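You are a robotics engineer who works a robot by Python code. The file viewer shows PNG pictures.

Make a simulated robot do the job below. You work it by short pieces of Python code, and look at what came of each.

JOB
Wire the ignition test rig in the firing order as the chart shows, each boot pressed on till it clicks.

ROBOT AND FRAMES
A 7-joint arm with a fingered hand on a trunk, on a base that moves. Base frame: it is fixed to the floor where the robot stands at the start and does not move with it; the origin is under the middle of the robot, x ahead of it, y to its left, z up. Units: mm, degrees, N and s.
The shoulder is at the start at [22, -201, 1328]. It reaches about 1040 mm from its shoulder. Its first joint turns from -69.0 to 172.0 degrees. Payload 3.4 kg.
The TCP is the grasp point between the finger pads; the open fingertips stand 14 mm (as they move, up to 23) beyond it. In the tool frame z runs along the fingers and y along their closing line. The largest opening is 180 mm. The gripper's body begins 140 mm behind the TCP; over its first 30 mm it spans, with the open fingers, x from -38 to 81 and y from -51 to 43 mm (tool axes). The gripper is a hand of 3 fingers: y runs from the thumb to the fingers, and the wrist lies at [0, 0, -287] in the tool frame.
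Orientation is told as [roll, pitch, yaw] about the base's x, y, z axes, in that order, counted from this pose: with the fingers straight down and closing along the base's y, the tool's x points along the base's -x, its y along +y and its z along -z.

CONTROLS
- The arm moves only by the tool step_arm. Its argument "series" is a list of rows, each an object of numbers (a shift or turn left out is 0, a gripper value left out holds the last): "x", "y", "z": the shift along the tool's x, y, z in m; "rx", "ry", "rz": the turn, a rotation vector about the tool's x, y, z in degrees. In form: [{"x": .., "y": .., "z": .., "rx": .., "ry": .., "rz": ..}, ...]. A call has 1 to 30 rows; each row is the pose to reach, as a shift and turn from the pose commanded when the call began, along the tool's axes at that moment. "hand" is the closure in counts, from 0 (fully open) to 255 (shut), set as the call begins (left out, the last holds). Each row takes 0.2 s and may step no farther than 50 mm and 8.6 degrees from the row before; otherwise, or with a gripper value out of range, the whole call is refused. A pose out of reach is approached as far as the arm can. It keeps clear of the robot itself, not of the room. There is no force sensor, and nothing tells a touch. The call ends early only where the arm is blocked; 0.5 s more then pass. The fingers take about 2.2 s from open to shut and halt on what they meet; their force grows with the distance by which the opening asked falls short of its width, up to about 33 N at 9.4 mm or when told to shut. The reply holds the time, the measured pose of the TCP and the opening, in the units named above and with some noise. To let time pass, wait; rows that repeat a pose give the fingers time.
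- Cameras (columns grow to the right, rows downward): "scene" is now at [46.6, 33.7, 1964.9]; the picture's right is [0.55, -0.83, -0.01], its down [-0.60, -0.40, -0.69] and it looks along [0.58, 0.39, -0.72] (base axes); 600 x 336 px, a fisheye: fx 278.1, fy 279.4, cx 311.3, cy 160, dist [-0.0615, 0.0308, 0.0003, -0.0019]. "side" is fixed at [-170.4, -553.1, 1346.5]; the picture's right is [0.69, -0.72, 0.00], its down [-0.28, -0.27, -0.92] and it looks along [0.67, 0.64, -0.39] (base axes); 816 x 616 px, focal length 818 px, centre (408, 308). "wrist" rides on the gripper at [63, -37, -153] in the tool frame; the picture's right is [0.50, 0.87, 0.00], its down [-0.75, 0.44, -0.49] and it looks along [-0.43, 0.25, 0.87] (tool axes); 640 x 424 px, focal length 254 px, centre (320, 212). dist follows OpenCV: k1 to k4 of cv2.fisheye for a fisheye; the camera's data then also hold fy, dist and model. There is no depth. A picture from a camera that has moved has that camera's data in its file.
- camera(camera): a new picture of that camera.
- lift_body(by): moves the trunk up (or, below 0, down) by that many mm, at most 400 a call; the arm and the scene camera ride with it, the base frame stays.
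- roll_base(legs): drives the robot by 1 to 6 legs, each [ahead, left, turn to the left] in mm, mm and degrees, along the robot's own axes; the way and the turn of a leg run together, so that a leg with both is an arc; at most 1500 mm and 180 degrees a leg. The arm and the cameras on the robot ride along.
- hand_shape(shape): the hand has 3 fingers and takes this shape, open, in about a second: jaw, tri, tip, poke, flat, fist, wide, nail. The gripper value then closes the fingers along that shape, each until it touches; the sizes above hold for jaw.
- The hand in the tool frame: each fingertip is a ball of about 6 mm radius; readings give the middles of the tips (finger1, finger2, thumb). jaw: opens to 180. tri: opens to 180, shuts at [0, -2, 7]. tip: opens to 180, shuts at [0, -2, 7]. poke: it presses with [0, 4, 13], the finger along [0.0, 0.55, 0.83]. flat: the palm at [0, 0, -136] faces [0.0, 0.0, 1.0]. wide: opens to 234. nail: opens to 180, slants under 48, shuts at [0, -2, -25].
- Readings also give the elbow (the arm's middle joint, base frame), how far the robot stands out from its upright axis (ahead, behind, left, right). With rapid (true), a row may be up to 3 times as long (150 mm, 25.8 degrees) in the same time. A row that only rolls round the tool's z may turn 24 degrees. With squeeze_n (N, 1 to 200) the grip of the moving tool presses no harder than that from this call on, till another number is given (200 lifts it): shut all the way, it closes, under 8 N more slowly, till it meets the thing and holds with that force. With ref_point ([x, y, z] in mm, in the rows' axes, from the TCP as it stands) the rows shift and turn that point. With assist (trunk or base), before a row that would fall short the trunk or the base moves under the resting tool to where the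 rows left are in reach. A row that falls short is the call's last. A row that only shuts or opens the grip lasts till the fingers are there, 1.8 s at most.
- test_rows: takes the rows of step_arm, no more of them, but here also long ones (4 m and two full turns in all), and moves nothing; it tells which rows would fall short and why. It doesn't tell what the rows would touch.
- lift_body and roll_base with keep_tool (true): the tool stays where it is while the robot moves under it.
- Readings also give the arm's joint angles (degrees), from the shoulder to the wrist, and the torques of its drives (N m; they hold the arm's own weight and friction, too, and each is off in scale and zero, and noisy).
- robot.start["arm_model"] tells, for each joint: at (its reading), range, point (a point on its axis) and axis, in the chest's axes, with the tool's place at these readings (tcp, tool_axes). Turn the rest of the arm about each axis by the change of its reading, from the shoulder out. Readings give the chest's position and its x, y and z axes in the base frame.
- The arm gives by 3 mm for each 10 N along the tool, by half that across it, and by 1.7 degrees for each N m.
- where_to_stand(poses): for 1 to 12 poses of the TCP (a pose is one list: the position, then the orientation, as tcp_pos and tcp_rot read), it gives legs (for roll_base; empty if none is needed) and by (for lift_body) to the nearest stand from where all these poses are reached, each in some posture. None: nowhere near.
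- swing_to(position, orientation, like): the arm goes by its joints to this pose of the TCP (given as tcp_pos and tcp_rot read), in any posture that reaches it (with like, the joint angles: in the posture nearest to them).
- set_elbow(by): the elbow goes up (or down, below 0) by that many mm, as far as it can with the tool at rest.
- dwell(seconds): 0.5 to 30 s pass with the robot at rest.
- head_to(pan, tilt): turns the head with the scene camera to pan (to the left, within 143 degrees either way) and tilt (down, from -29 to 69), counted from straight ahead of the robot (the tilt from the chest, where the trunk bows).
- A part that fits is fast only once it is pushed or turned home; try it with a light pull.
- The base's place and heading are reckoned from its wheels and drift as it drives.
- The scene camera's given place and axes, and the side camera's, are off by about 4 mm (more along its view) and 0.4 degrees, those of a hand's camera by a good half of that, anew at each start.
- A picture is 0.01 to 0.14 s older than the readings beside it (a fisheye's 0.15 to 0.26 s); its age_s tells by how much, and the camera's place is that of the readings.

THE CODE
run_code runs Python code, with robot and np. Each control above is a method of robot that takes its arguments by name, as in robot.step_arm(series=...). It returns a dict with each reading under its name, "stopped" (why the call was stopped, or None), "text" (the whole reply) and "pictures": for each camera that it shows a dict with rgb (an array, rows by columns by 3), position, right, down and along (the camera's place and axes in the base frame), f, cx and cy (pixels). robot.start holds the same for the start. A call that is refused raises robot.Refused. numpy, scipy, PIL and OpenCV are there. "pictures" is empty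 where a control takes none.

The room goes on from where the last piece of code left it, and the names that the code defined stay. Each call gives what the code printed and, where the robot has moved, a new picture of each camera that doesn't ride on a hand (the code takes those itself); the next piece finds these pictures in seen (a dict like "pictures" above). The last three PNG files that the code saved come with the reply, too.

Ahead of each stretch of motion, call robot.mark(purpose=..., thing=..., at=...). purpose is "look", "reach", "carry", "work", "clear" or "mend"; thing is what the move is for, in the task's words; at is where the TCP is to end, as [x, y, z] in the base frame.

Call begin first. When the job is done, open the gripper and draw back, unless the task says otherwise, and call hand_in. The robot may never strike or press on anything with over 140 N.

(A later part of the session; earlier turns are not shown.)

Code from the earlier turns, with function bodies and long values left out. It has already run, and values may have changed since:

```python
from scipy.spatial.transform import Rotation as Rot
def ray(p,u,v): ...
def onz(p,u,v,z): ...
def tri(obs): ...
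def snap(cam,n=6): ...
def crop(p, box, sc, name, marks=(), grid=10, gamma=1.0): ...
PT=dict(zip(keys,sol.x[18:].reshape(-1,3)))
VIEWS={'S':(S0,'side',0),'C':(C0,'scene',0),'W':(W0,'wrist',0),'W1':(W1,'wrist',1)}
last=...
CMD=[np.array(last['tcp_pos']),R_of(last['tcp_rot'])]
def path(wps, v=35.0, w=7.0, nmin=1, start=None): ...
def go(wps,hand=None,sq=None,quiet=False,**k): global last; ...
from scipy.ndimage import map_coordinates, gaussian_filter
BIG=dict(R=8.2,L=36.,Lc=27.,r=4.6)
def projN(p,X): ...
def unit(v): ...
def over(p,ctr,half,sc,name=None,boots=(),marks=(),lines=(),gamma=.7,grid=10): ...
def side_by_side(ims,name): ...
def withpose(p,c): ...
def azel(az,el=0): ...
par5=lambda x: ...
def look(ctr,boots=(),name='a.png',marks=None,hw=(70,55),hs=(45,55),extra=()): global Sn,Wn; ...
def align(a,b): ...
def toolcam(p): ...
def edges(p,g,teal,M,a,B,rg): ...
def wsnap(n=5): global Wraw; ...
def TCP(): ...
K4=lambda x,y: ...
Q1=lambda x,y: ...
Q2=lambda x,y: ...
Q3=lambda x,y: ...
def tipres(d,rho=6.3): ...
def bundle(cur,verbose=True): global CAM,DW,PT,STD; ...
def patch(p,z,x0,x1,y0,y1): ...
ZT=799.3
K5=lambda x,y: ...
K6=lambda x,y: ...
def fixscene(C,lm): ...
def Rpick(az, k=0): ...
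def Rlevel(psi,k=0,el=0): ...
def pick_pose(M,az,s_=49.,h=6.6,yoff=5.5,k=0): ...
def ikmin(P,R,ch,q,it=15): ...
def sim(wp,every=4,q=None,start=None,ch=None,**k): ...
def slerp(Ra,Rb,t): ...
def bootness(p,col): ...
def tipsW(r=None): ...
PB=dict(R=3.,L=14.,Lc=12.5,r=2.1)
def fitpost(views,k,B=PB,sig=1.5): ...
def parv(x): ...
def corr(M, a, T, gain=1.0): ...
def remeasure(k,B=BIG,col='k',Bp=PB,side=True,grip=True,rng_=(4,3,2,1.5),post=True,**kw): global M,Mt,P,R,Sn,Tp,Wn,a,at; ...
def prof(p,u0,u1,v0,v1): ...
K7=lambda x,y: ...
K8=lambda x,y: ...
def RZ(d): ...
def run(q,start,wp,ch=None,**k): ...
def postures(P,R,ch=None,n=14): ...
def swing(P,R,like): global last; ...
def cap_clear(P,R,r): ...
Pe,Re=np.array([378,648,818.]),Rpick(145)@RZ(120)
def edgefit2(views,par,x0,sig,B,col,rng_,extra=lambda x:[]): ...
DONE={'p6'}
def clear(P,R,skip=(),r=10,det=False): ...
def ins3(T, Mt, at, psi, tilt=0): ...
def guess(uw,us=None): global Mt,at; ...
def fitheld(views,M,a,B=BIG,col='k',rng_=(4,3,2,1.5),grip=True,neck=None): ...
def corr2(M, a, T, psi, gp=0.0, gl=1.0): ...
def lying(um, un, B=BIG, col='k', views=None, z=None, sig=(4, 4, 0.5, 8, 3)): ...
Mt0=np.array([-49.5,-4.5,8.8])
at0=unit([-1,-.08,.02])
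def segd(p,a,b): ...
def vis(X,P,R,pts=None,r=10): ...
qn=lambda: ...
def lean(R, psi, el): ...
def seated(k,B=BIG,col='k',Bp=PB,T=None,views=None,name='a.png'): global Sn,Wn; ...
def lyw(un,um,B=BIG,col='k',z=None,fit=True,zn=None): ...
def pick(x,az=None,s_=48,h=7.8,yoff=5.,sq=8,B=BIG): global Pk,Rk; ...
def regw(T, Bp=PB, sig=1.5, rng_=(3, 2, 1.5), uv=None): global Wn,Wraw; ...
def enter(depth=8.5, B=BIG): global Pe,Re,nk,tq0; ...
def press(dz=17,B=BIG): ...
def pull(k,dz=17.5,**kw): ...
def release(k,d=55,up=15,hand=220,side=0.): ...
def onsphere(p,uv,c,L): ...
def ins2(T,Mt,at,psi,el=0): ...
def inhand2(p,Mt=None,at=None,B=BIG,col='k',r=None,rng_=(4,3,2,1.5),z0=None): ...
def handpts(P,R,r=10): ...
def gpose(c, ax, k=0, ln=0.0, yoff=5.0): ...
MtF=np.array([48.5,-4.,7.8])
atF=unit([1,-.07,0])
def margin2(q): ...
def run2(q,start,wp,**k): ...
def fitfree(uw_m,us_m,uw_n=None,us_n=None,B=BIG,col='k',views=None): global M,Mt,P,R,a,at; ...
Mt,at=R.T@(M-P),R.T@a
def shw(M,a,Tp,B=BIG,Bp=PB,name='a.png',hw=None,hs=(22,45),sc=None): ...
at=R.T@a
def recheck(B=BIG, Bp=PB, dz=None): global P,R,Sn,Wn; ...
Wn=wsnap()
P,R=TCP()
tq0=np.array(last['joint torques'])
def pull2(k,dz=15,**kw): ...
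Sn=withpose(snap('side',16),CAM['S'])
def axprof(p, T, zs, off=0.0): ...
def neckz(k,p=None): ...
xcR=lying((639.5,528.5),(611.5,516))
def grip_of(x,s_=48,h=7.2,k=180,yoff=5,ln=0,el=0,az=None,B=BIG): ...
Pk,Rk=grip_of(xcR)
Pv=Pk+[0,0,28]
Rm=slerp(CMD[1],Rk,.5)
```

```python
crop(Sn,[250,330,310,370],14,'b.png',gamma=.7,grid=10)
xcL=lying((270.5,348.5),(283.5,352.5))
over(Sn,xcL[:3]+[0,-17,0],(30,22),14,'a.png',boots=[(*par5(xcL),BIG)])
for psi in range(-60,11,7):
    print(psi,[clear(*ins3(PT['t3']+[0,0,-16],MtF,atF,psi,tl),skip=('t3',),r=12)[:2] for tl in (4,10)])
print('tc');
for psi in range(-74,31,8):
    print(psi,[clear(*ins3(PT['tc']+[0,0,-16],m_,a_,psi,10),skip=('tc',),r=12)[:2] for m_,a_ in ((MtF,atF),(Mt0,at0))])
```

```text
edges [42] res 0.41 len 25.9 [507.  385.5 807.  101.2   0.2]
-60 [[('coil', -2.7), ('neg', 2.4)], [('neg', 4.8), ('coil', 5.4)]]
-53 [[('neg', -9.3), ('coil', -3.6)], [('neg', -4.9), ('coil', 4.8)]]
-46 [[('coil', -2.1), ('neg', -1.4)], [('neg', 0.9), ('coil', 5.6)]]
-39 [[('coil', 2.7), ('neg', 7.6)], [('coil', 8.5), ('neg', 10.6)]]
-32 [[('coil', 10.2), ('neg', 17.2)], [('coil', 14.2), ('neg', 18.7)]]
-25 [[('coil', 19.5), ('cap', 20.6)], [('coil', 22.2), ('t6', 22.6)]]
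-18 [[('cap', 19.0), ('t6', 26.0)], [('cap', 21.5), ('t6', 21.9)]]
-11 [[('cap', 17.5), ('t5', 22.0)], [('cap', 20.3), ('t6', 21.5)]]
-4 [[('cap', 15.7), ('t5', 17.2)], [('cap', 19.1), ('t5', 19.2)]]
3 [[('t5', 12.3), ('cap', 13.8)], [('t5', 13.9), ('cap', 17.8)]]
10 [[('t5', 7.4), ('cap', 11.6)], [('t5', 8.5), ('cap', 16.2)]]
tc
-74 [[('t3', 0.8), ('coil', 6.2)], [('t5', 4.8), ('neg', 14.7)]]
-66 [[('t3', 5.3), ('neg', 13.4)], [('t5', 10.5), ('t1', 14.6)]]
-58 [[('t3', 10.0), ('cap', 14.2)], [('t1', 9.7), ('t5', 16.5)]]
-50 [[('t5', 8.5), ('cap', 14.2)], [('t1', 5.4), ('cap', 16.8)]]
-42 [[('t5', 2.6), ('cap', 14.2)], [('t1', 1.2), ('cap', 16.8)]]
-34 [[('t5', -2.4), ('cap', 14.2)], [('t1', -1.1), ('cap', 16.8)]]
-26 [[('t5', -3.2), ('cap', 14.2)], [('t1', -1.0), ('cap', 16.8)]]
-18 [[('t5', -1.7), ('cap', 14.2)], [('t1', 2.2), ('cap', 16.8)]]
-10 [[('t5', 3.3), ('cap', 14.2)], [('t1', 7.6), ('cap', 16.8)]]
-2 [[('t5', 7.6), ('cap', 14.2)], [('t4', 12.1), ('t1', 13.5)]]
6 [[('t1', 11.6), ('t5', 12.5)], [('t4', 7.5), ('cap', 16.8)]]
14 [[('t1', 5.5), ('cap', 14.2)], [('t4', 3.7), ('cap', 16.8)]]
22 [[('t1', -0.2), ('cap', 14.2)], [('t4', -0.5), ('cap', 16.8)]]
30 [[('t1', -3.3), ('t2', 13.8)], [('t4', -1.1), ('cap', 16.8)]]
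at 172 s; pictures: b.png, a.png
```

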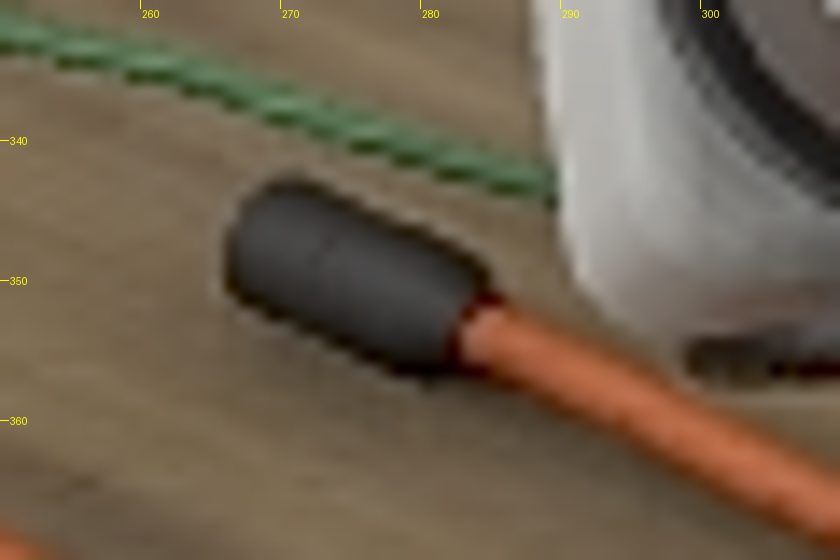

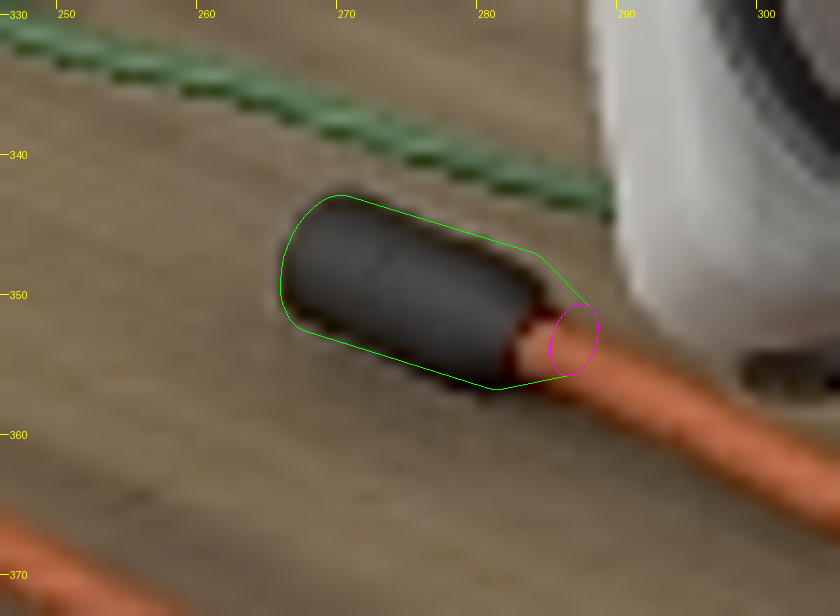

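```python
n=onz(Sn,284,353,807);print(n)
xcL=np.r_[n+azel(92)*35+[-2,-3,0],92,0]
Pk,Rk=grip_of(xcL);Pv=Pk+[0,0,28]
Rm=slerp(CMD[1],Rk,.5);print('turn',np.degrees(Rot.from_matrix(CMD[1].T@Rk).magnitude()),Rm[:,2],Rm[:,0])
for ps,el in ((None,0),(-30,55),(-10,55),(10,55)):
    wp1=[(np.array([600,190,950.]),Rm if ps is None else lean(Rm,ps,el)),(Pv+[8,-15,50],Rk),(Pv,Rk)]
    q1,o,pts=run2(qn(),CMD,wp1+[(Pk,Rk)]);print(ps,el,q1.round(),o,pts[3].round(),min((clear(p,r)[0][::-1] for p,r in path(wp1))))
    Ph,Rh=ins3(PT['t3']+[0,0,13],MtF,atF,-22,4)
    wp2=[(Pk+[3,0,50],Rk),(np.array([590,335,945.]),lean(slerp(Rk,Rh,.35),-25,62)),(np.array([715,335,998.]),slerp(Rk,Rh,.88)),(Ph,Rh)]
    q2,o,pts=run2(q1,(Pk,Rk),wp2);print('     ',q2.round(),o,vis(PT['t3']+[0,0,8],Ph,Rh,pts),pts[3].round())
```

```text
[511.2 355.1 807. ]
turn 97.46030225504629 [ 0.5 -0.4 -0.7] [-0.3  0.7 -0.6]
None 0 [  34.   25.  -56.  108.   42. -104.   59.] {'mg': 0, 'mx': 7, 'err': 20.6, 'q6': 82, 'ez': 1037, 'tot': 291} [ 270.   74. 1037.] (29.0, 'table')
      [  65.   18. -114.   81.  -16.  -94.   38.] {'mg': 2, 'mx': 7, 'err': 0.0, 'q6': 94, 'ez': 1040, 'tot': 276} (np.float64(30.6), 82) [ 389.  120. 1155.]
-30 55 [  35.   26.  -58.  108.   44. -103.   61.] {'mg': 2, 'mx': 7, 'err': 0.0, 'q6': 81, 'ez': 1043, 'tot': 298} [ 275.   68. 1043.] (29.0, 'table')
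      [  66.   18. -115.   81.  -14.  -94.   39.] {'mg': 3, 'mx': 7, 'err': 0.0, 'q6': 94, 'ez': 1047, 'tot': 276} (np.float64(30.6), 85) [ 392.  122. 1159.]
-10 55 [ 45.  31. -71. 109.  52. -95.  68.] {'mg': 13, 'mx': 8, 'err': 0.0, 'q6': 78, 'ez': 1090, 'tot': 311} [ 306.   37. 1090.] (29.0, 'table')
      [  72.   16. -125.   82.   -7.  -96.   45.] {'mg': 5, 'mx': 7, 'err': 0.0, 'q6': 96, 'ez': 1096, 'tot': 276} (np.float64(30.6), 107) [ 408.  133. 1191.]
10 55 [ 54.  34. -82. 110.  57. -88.  72.] {'mg': 14, 'mx': 8, 'err': 0.0, 'q6': 59, 'ez': 1130, 'tot': 361} [ 330.   23. 1130.] (29.0, 'table')
      [  77.   14. -132.   84.   -0.  -96.   51.] {'mg': 6, 'mx': 7, 'err': 0.0, 'q6': 90, 'ez': 1137, 'tot': 275} (np.float64(30.6), 131) [ 420.  146. 1217.]
at 172 s; pictures: none, as the robot has not moved
```

```python
robot.mark(purpose='reach',thing='orange lead for tower 3',at=Pk.round().tolist())
wp1=[(np.array([600,190,950.]),lean(Rm,0,55)),(Pv+[8,-15,50],Rk),(Pv,Rk)]
go(wp1,hand=218,v=42,w=8)
look(xcL[:3]-azel(92)*30,boots=[(*par5(xcL),BIG)],hw=(70,65))
Sn=withpose(snap('side',12),CAM['S']);print({k:neckz(k) for k in DONE})
```

```text
t 176.3 n 17 tcp [514.6, 340.3, 841.3] err [-0.   1.  -0.3] [-0.1  0.3 -0.1] w 26.6 tips [[16.6, 9.3, 7.9], [-16.6, 9.8, 6.7], [0.3, -19.2, 7.5]] q [ 51.  32. -75. 112.  57. -95.  72.]
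{'t2': np.float64(22.9), 'p6': np.float64(22.4), 'p2': np.float64(22.6), 't6': np.float64(22.4)}
at 176 s; pictures: scene, side, a.png
```

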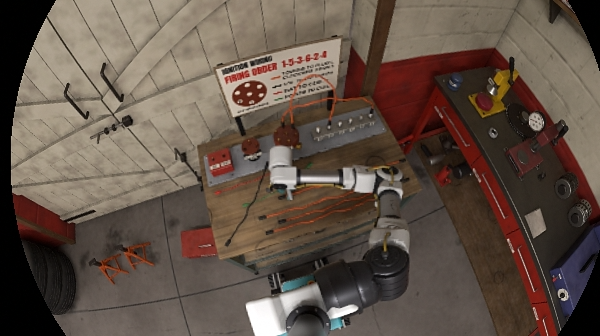

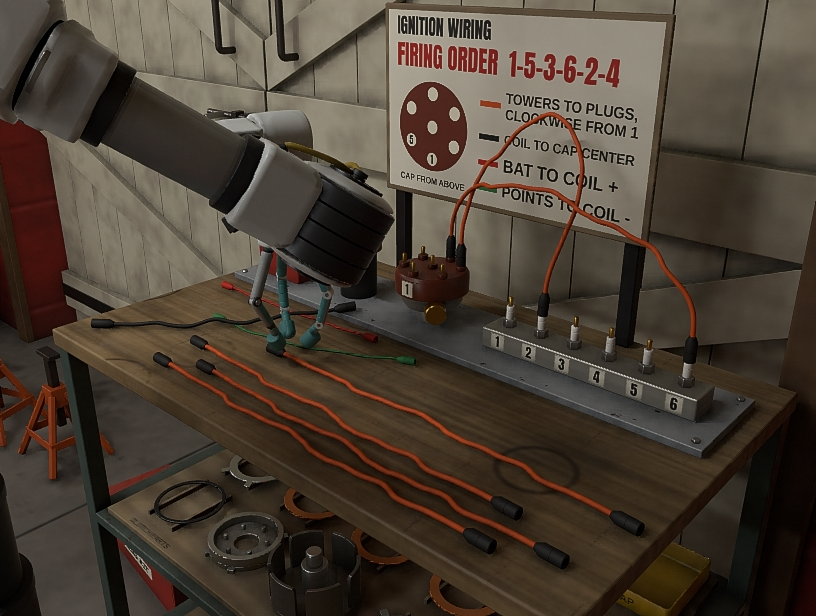

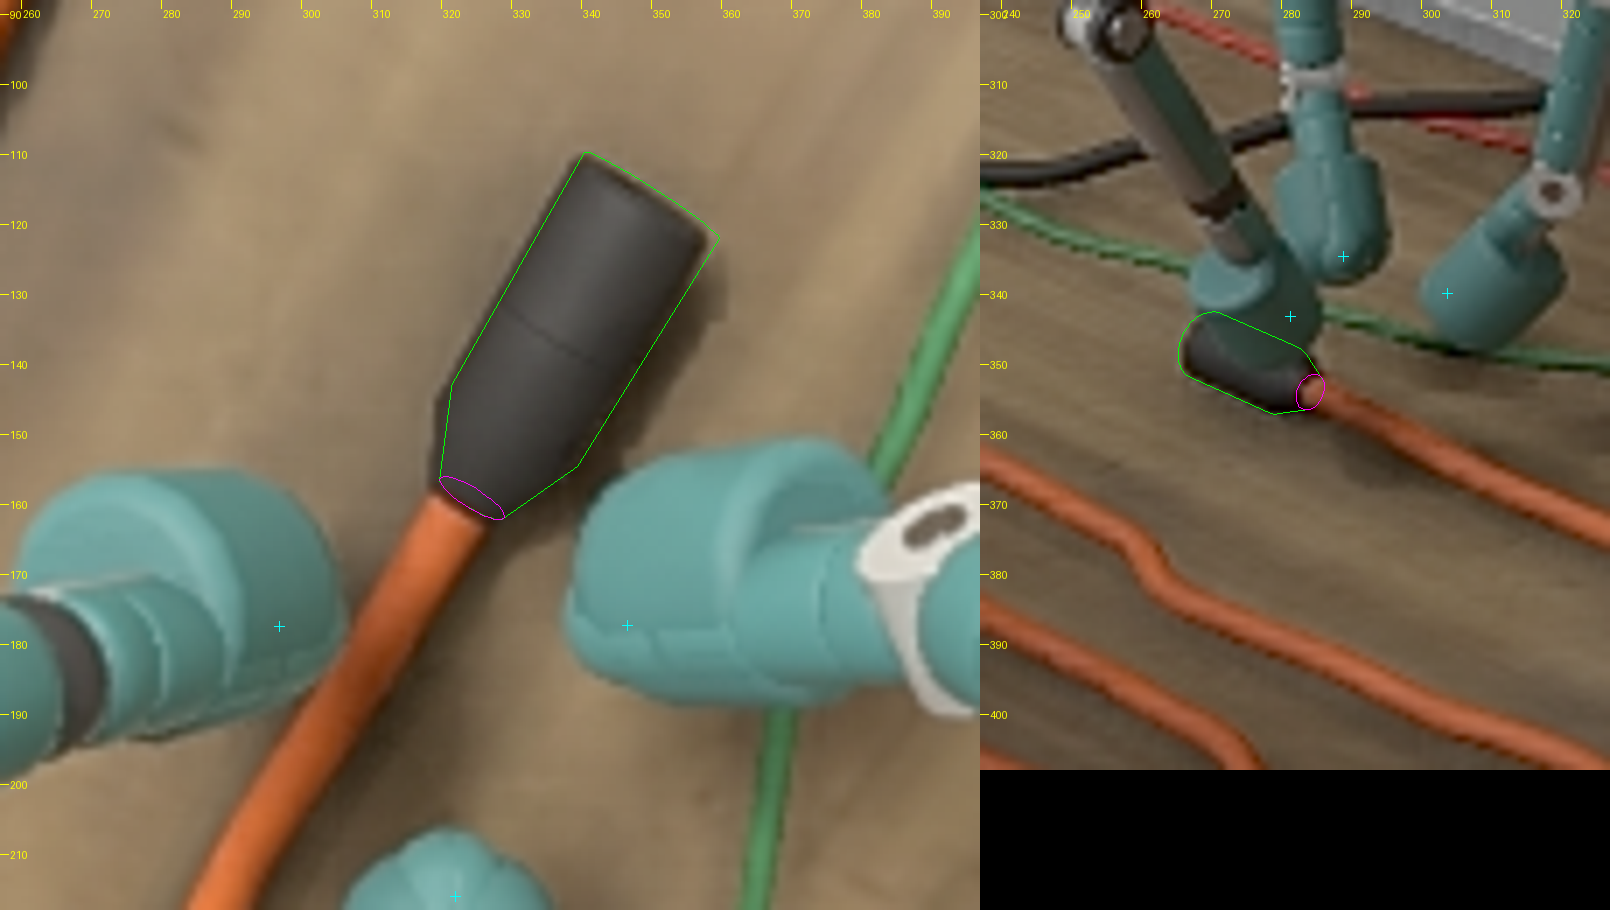

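```python
def pick2(x,s_=47.5,h=6.6,k=180,yoff=4.5,ln=0,el=0,az=None,B=BIG,sq=8,close=True,dy=-2.5):
    global Pk,Rk,Mt,at,Wn,P,R
    E=TCP()[0]-CMD[0];print('E',E);E[2]=.4
    Pk,Rk=grip_of(x,s_,h,k,yoff,ln,el,az,B);Pk=Pk-E
    go([(Pk-Rk[:,2]*13,Rk),(Pk,Rk)],v=12,nmin=3);print(last['joint torques'])
    if close: grab(k,B,sq=sq,dy=dy)
def grab(k=180,B=BIG,col='k',sq=8,dy=-2.5):
    global Pk,Rk,Mt,at,Wn,P,R
    go([(CMD[0]+CMD[1][:,1]*dy,CMD[1])],hand=255,sq=sq,nmin=9);Pk,Rk=CMD[0].copy(),CMD[1].copy()
    sg=1 if k==180 else -1
    Wn=wsnap();Mt,at=inhand2(Wn,np.array([sg*(B['L']+13.),-3,7.]),unit([sg,-.05,0]),B,col);P,R=TCP();print(P-CMD[0],last['joint torques'])
    look(P+R@Mt*.45,boots=[(P+R@Mt,R@at,B)])
x=lyw((322.5,160),(349,116))
pick2(x)
```

```text
neck [508.2 350.8 807. ] mouth [507.3 386.6 807. ] len 35.8 az 91.6
edges [138] res 0.23 [507.4 386.5 807.   91.9   0.4]
E [ 0.1  0.2 -0.4]
t 177.7 n 4 tcp [513.1, 339.4, 814.4] err [-0.3  0.4  1.8] [-0.   0.3  0. ] w 26.4 tips [[16.6, 9.3, 7.9], [-17.5, 8.6, 7.0], [0.3, -19.2, 7.5]] q [ 49.  32. -76. 110.  55. -92.  71.]
[17.16, 0.31, 6.83, 2.79, -0.93, 0.01, -0.13]
t 180.1 n 9 tcp [510.9, 340.5, 815.2] err [0.  1.6 2.6] [-0.   0.2 -0.1] w 4.3 tips [[7.8, 6.9, 7.2], [-5.8, 6.8, 6.8], [-0.2, -9.1, 8.8]] q [ 49.  32. -76. 110.  55. -92.  71.]
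edges [36] res 0.22 in hand: mouth [48.  -3.4  6.7] axis [99.9 -3.9 -1. ] at grip [ 0.  -1.6  7.2]
[ 0.8 -0.1  4.3] [15.25, 1.03, 6.29, 2.67, -0.64, -0.2, -0.07]
at 180 s; pictures: scene, side, a.png
```

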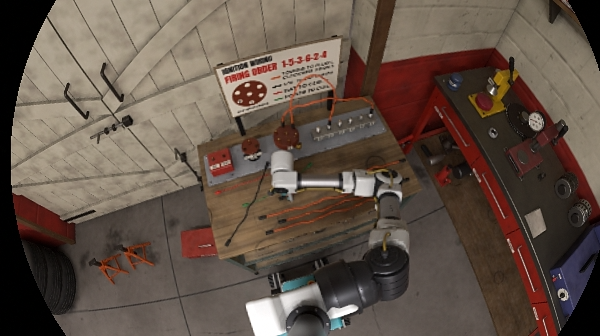

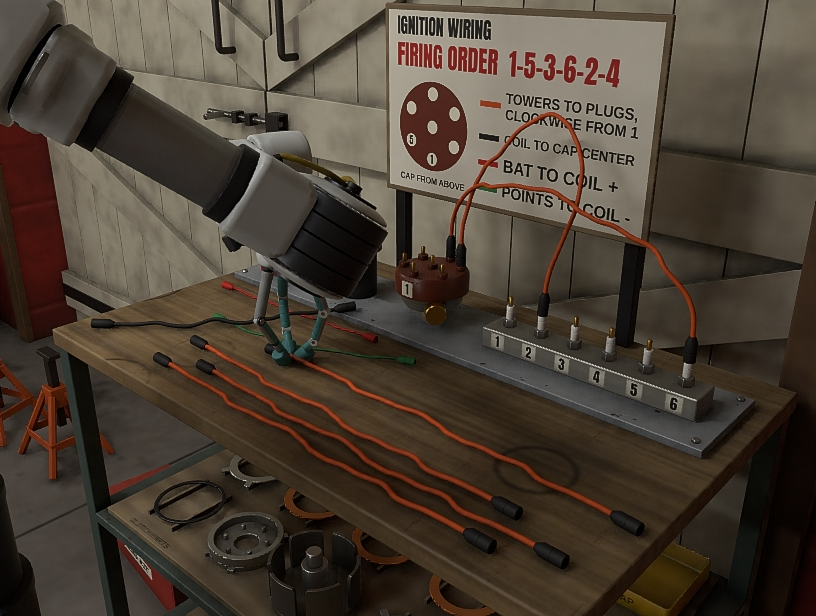

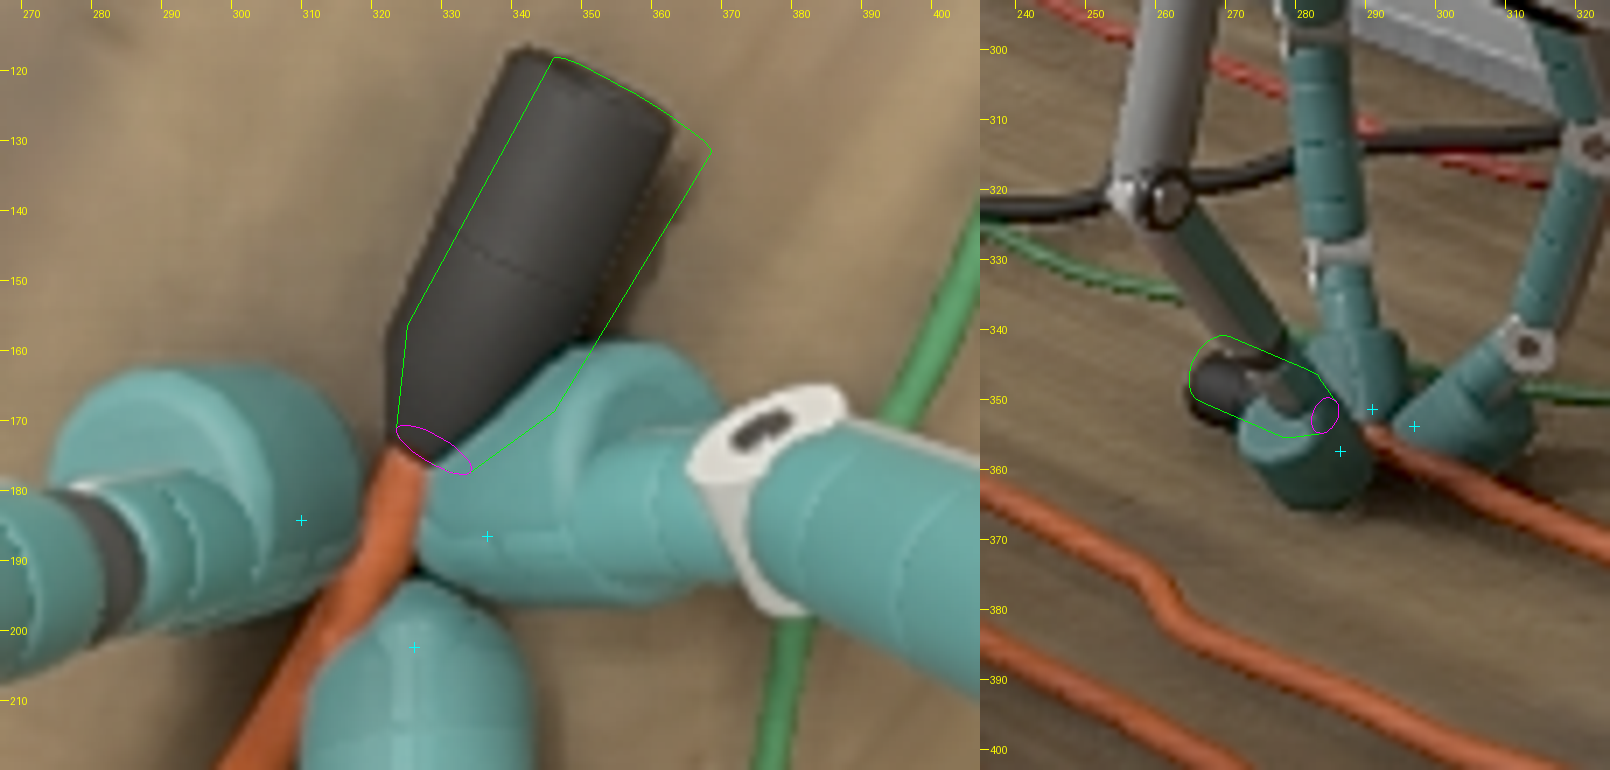

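```python
Mt,at=inhand2(Wn,np.array([48.5,-7,8.5]),unit([1,-.11,0.02]),z0=8.3,rng_=(2.5,2,1.5))
Ph,Rh=ins3(PT['t3']+[0,0,14],Mt,at,-22,3)
robot.mark(purpose='carry',thing='orange lead boot to tower 3',at=Ph.round().tolist())
wp2=[(Pk+[3,0,45],Rk),(np.array([590,335,945.]),lean(slerp(Rk,Rh,.35),-20,62)),(np.array([712,338,1000.]),slerp(Rk,Rh,.88)),(Ph,Rh)]
q2,o,pts=run2(qn(),CMD,wp2);print(q2.round(),o,Ph,min((clear(p,r)[0][::-1] for p,r in path(wp2)[3:])))
go(wp2,v=26,w=5.5)
Wn=wsnap();Sn=withpose(snap('side',6),CAM['S']);P,R=TCP();M,a=P+R@Mt,R@at;Tp=PT['t3'].copy()
shw(M,a,Tp)
```

```text
edges [125] res 0.22 in hand: mouth [47.5 -6.6  7.6] axis [ 99.5 -10.3  -1.8] at grip [ 0.  -1.7  8.4]
[  72.   14. -128.   81.   -6.  -97.   50.] {'mg': 5, 'mx': 7, 'err': 0.0, 'q6': 93, 'ez': 1117, 'tot': 278} [774.2 319.7 983.6] (34.9, 'neg')
t 185.3 n 23 tcp [774.0, 319.8, 984.4] err [-0.2  0.1  0.8] [ 0.1 -0.  -0.1] w 4.7 tips [[8.5, 6.9, 7.7], [-5.8, 6.8, 6.8], [-0.2, -9.1, 8.8]] q [  70.   15. -124.   81.   -9.  -97.   46.]
at 186 s; pictures: scene, side, a.png
```

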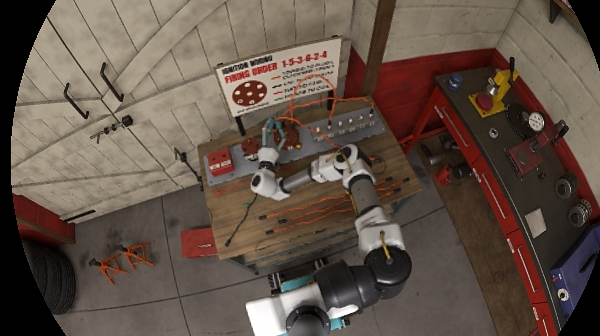

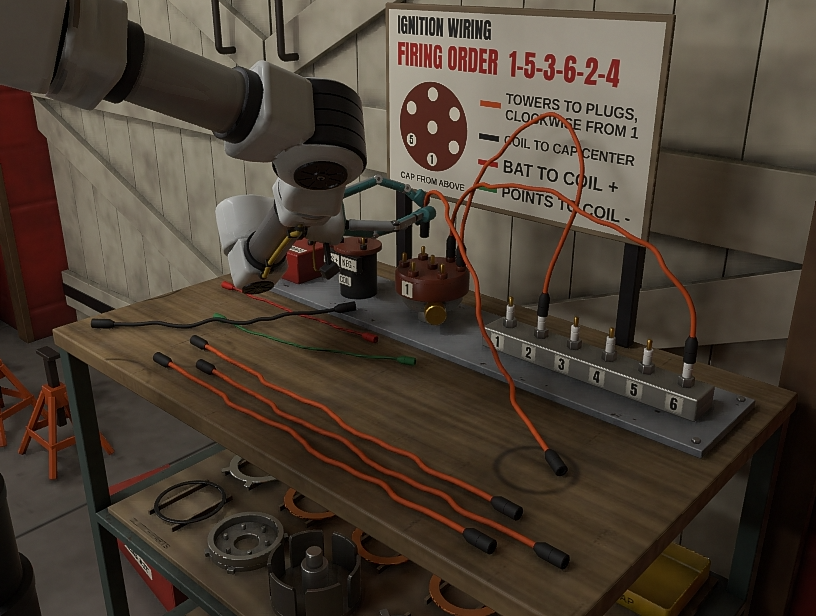

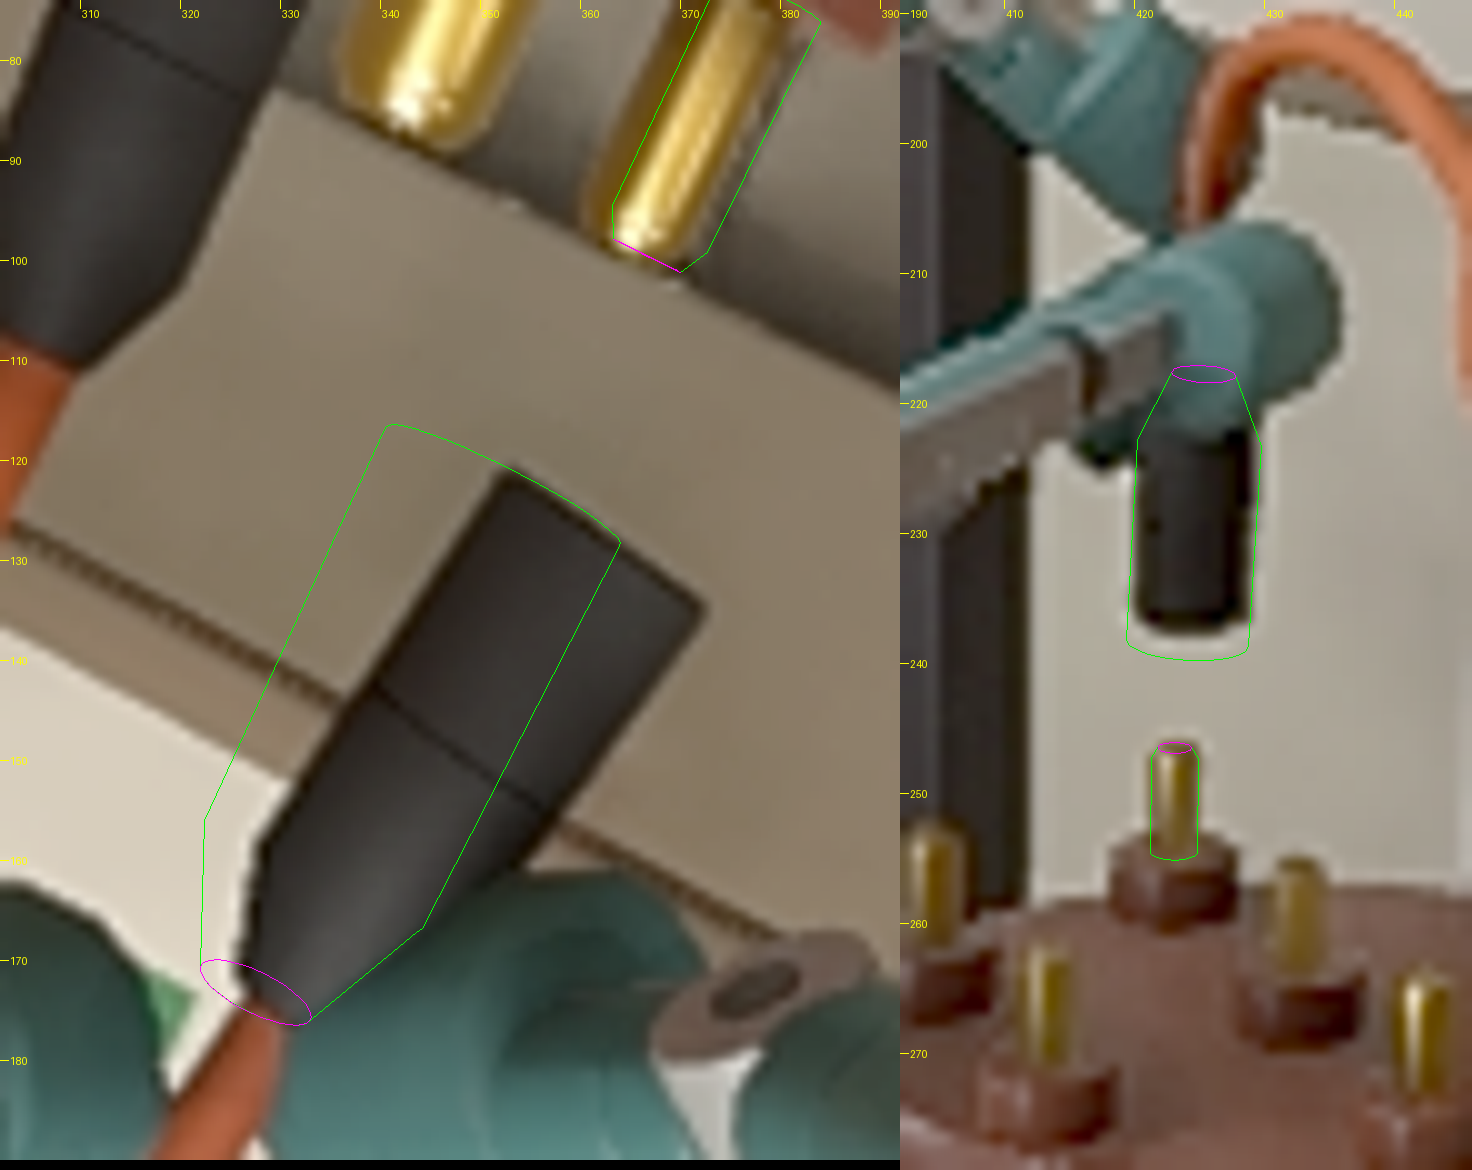

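```python
def plane(p,u1,u2):
    o,d1=ray(p,*u1);_,d2=ray(p,*u2);return unit(np.cross(d1,d2))
def meas(wm,sm,wn,sn,wp=None,sp=None,B=BIG,Bp=PB,psi=None):
    global M,a,Tp,Mt,at,P,R
    P,R=TCP();M,e=tri([(Wn,*wm),(Sn,*sm)])
    a=unit(np.cross(plane(Wn,wm,wn),plane(Sn,sm,sn)));a=a*-np.sign(a[2])
    e2=None
    if wp is not None: Tp,e2=tri([(Wn,*wp),(Sn,*sp)])
    Mt,at=R.T@(M-P),R.T@a
    psi=np.degrees(np.arctan2(R[1,2],R[0,2]))
    print('mouth-post',M-Tp,'post',Tp,'res',e,e2,'\nlean along/left',np.degrees([a@azel(psi),a@azel(psi+90)]),'tool mouth',Mt,'neck',Mt-at*B['L'])
    shw(M,a,Tp,B,Bp)
meas((362.6,127.5),(424.4,236.6),(329.3,174.5),(424.9,223),(364.3,99),(423.1,246.5))
```

```text
mouth-post [ 8.3  4.9 14.3] post [777.8 314.9 921.8] res [array([ 0. , -0.1]), array([-0., -0.])] [array([-0. ,  0.3]), array([0. , 0.1])] 
lean along/left [ 3.6 10.4] tool mouth [47.9  1.2 11.8] neck [13.1 -1.5  8.4]
at 186 s; pictures: a.png
```

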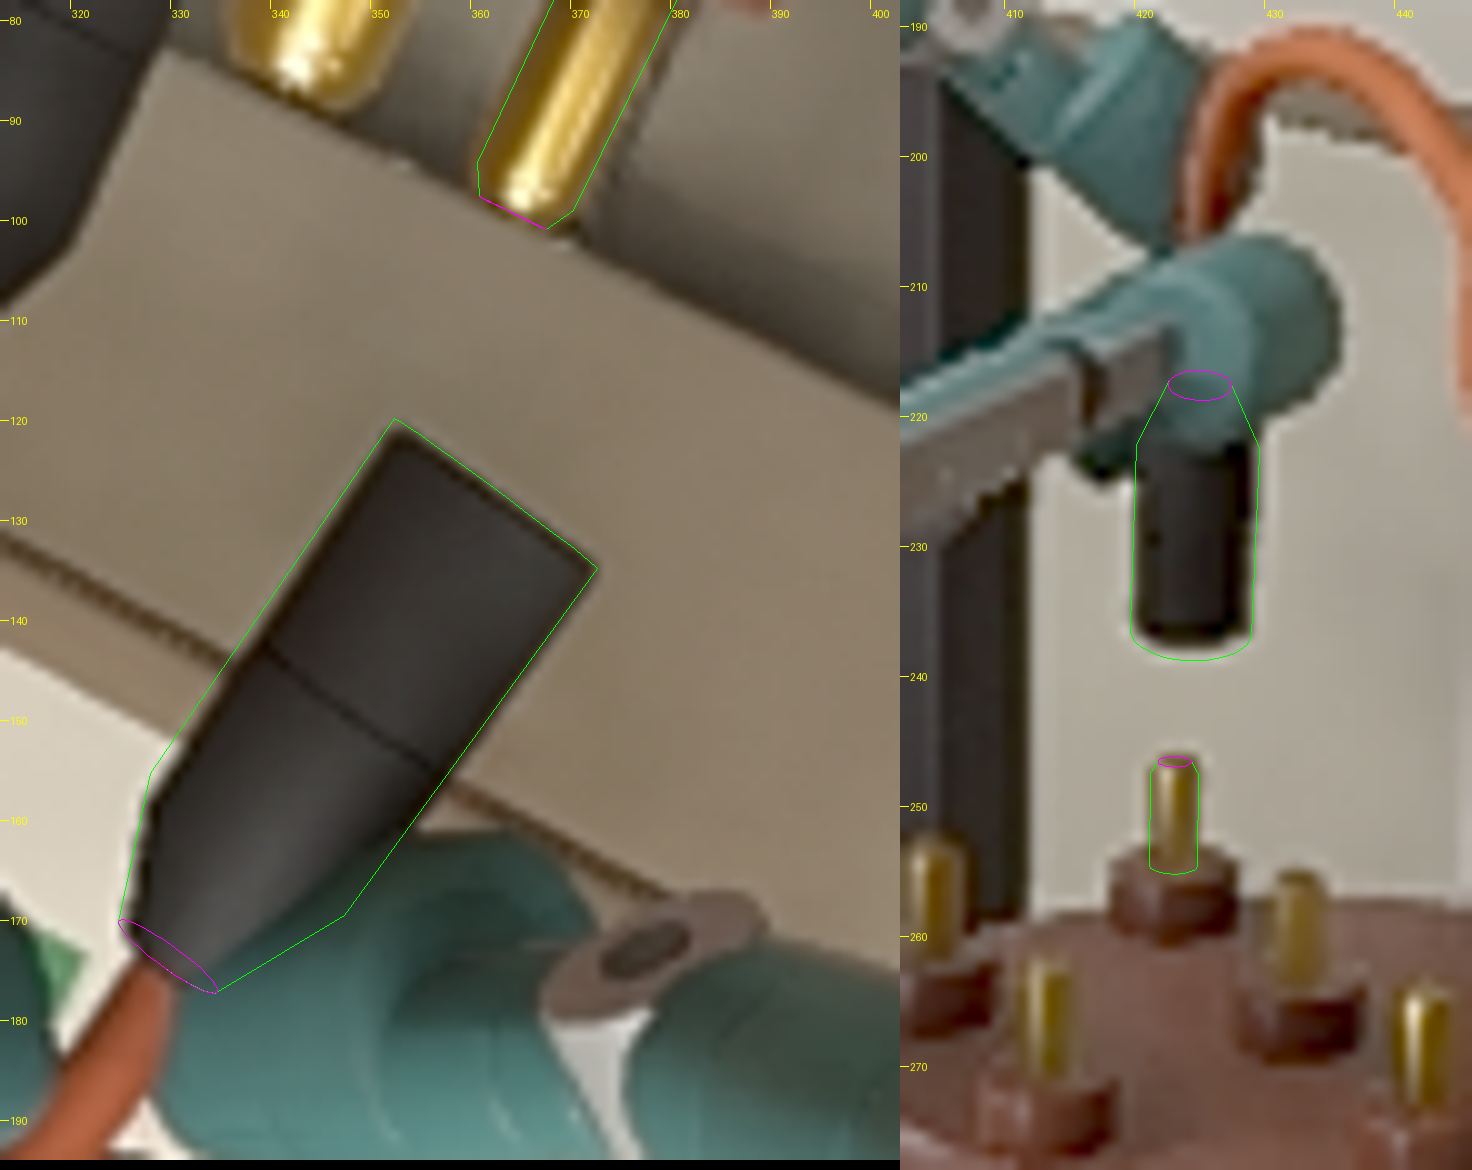

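```python
print(clear(*corr(M,a,Tp+[0,0,-17]),skip=('t3',),r=14))
def approach(h=4.5,gain=1.,d=(0,0,0)):
    global Wn,Sn,P,R,M,a
    Pp,Rp=corr(M,a,Tp+[0,0,h]+np.array(d),gain);go([(Pp,Rp)],nmin=4)
    Wn=wsnap();Sn=withpose(snap('side',6),CAM['S']);P,R=TCP();M,a=P+R@Mt,R@at
approach();shw(M,a,Tp)
```

```text
[('cap', 16.1), ('t5', 25.6), ('coil', 27.9)]
t 187.0 n 4 tcp [771.1, 322.0, 975.4] err [-0.9  0.2  1. ] [-0.1  0.1 -0.2] w 4.7 tips [[8.5, 6.9, 7.7], [-5.8, 6.8, 6.8], [-0.2, -9.1, 8.8]] q [  72.   15. -124.   82.   -5.  -96.   36.]
at 187 s; pictures: scene, side, a.png
```

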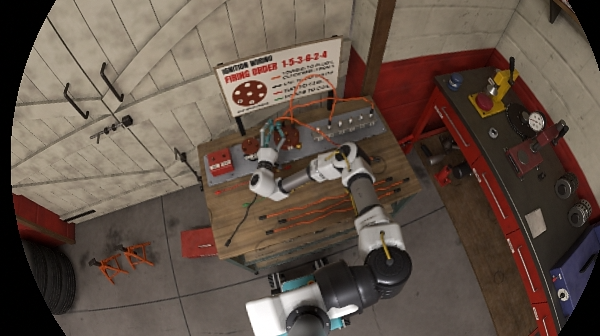

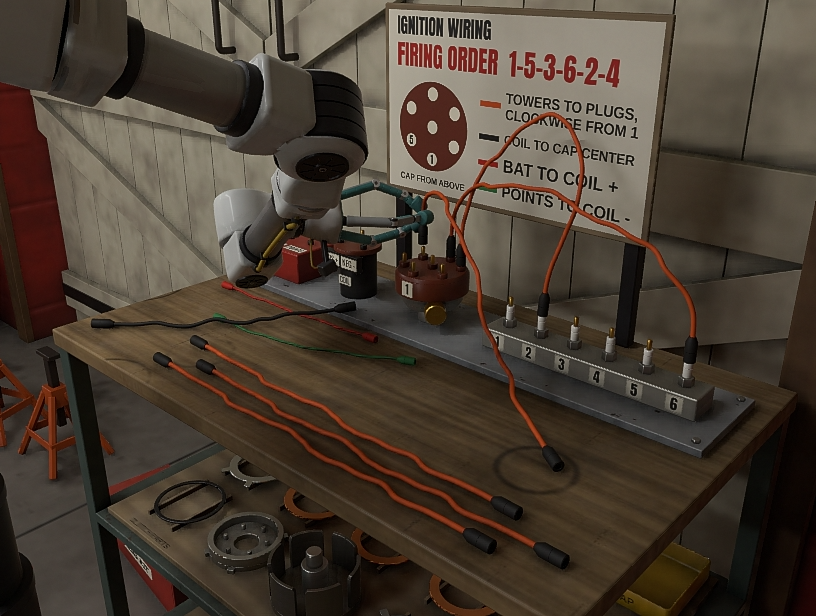

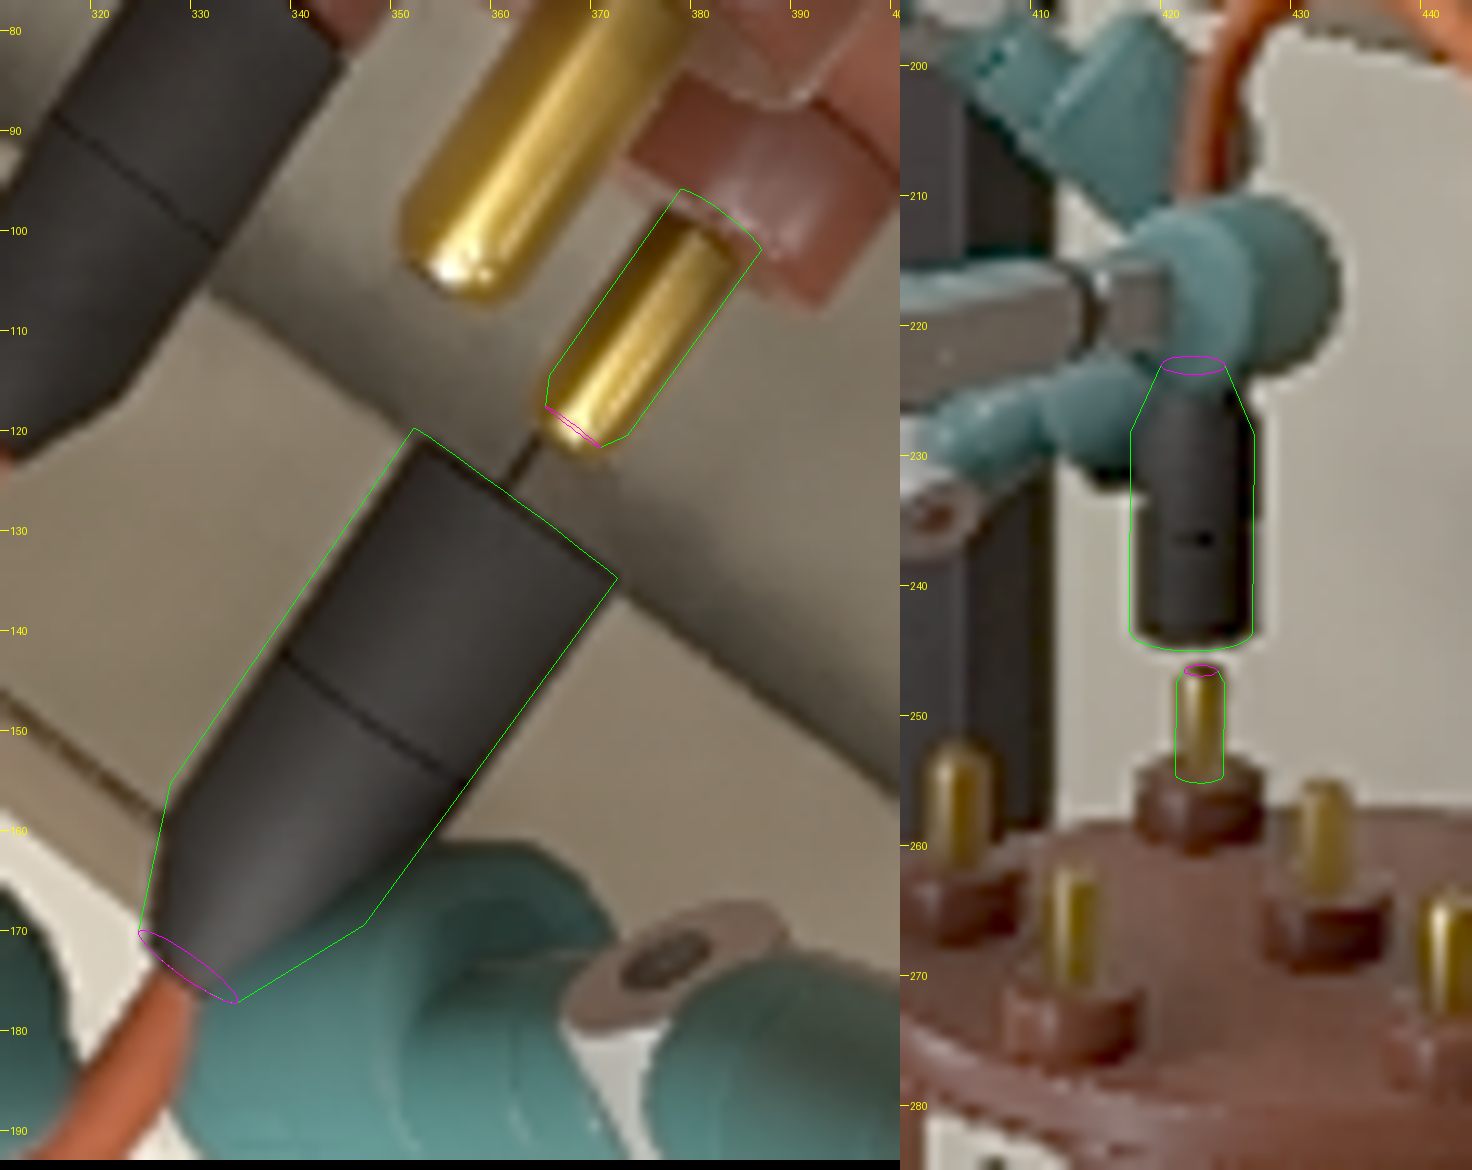

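```python
meas((363,127.7),(422.9,243.5),(329.5,174.5),(423.1,229),(367.6,120.7),(423.1,246.5))
def seat(k,depth=26.,B=BIG,fw=0.,**kw):
    global Pe,Re,tq0
    Pe,Re=CMD[0].copy(),CMD[1].copy();tq0=np.array(last['joint torques']);d=Tp-M;h=-d[2];d[2]=0;nk=a*B['L'];nk[2]=0
    f_=Re[:,2]*[1,1,0]*fw
    robot.mark(purpose='work',thing='press the boot onto '+k,at=(Pe+d+nk+[0,0,-h-16]).round().tolist())
    go([(Pe+d+[0,0,-max(h-2.5,.5)],Re),(Pe+d+[0,0,-h-2],Re),(Pe+d+nk*.6+f_*.6+[0,0,-h-9],Re),(Pe+d+nk+f_+[0,0,-h-17],Re),(Pe+d+nk+f_+[0,0,-h-depth],Re)],v=4,nmin=6)
    recheck(dz=-13.5,B=B,**kw)
seat('tower 3',fw=.7)
```

```text
mouth-post [-0.2  0.3  5. ] post [777.6 314.8 922.3] res [array([ 0. , -0.1]), array([-0., -0.])] [array([ 0.1, -0.4]), array([-0. , -0.1])] 
lean along/left [-0.2 -0. ] tool mouth [47.8  1.8 13. ] neck [13.  -1.1  9.8]
t 189.1 n 9 tcp [772.3, 321.9, 951.9] err [-0.4  0.7  8.5] [-0.2 -0.8 -0.1] w 4.0 tips [[5.8, 6.5, 6.9], [-6.2, 5.9, 7.2], [-0.2, -9.1, 8.8]] q [  68.   14. -123.   77.   -8.  -94.   37.]
mouth by hand - post [  2.2   3.  -20.2] actual-cmd [-0.3  1.7  7.4] dtorq [-11.3   0.3  -2.9   1.    2.9   3.3   0.1]
at 189 s; pictures: scene, side, a.png
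```

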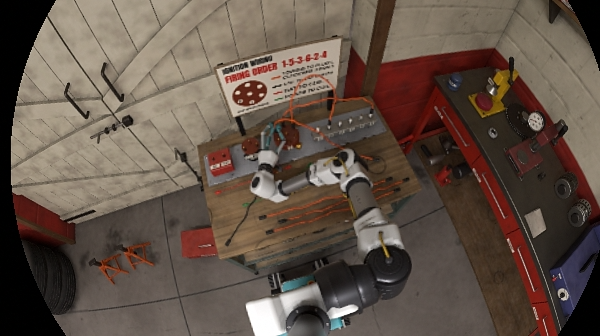

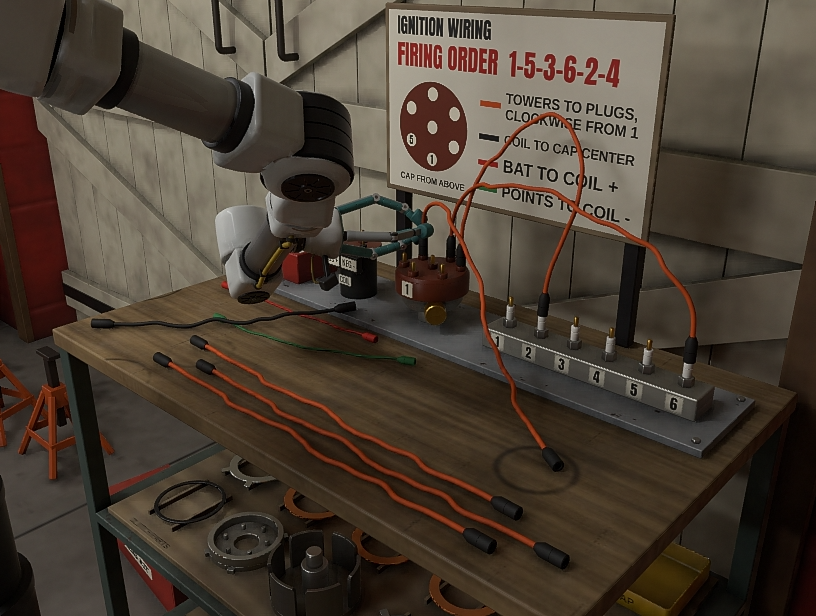

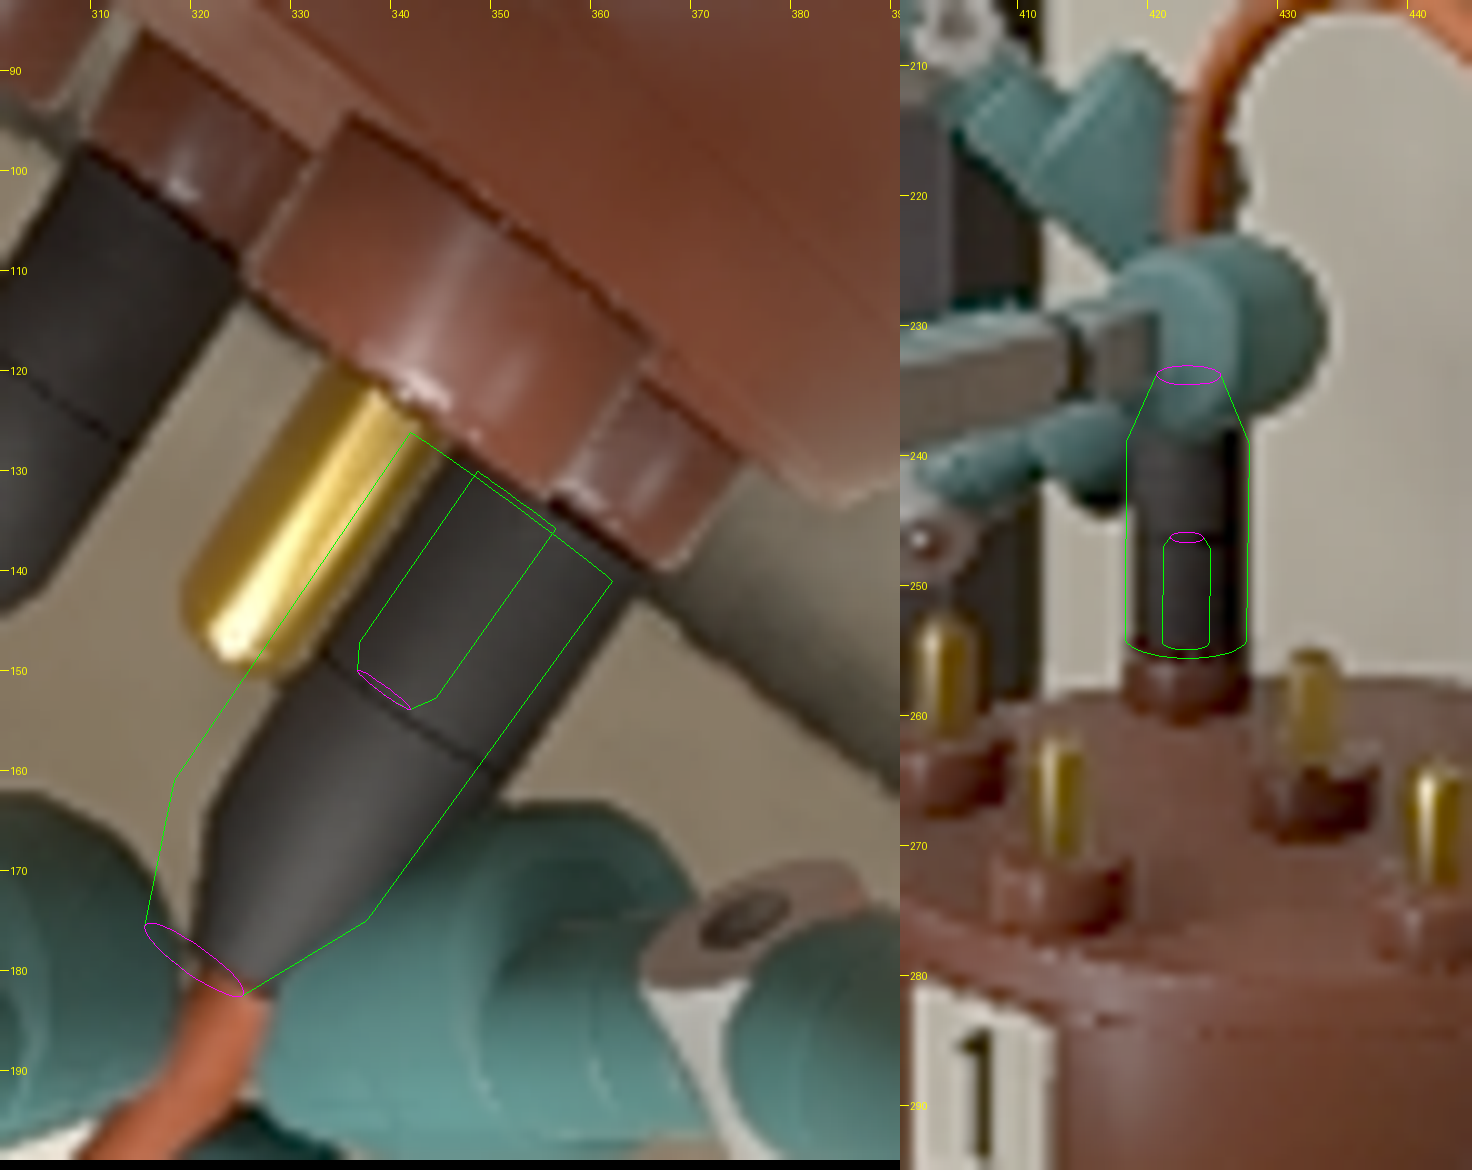

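```python
pull2('tower 3',16)
```

```text
t 190.5 n 4 tcp [772.7, 320.3, 958.2] err [ 0.  -0.9 -1.2] [-0.1  0.3  0. ] w 3.7 tips [[5.7, 7.3, 7.7], [-6.2, 5.9, 7.2], [-0.2, -9.1, 8.8]] q [  68.   14. -122.   79.   -8.  -95.   35.]
mouth by hand - post [  0.8  -0.3 -13.6] actual-cmd [-1.  -1.6 -1.9] dtorq [ 3.3 -0.3  1.9 -0.1 -1.4 -0.8  0.1]
at 191 s; pictures: scene, side, a.png
```

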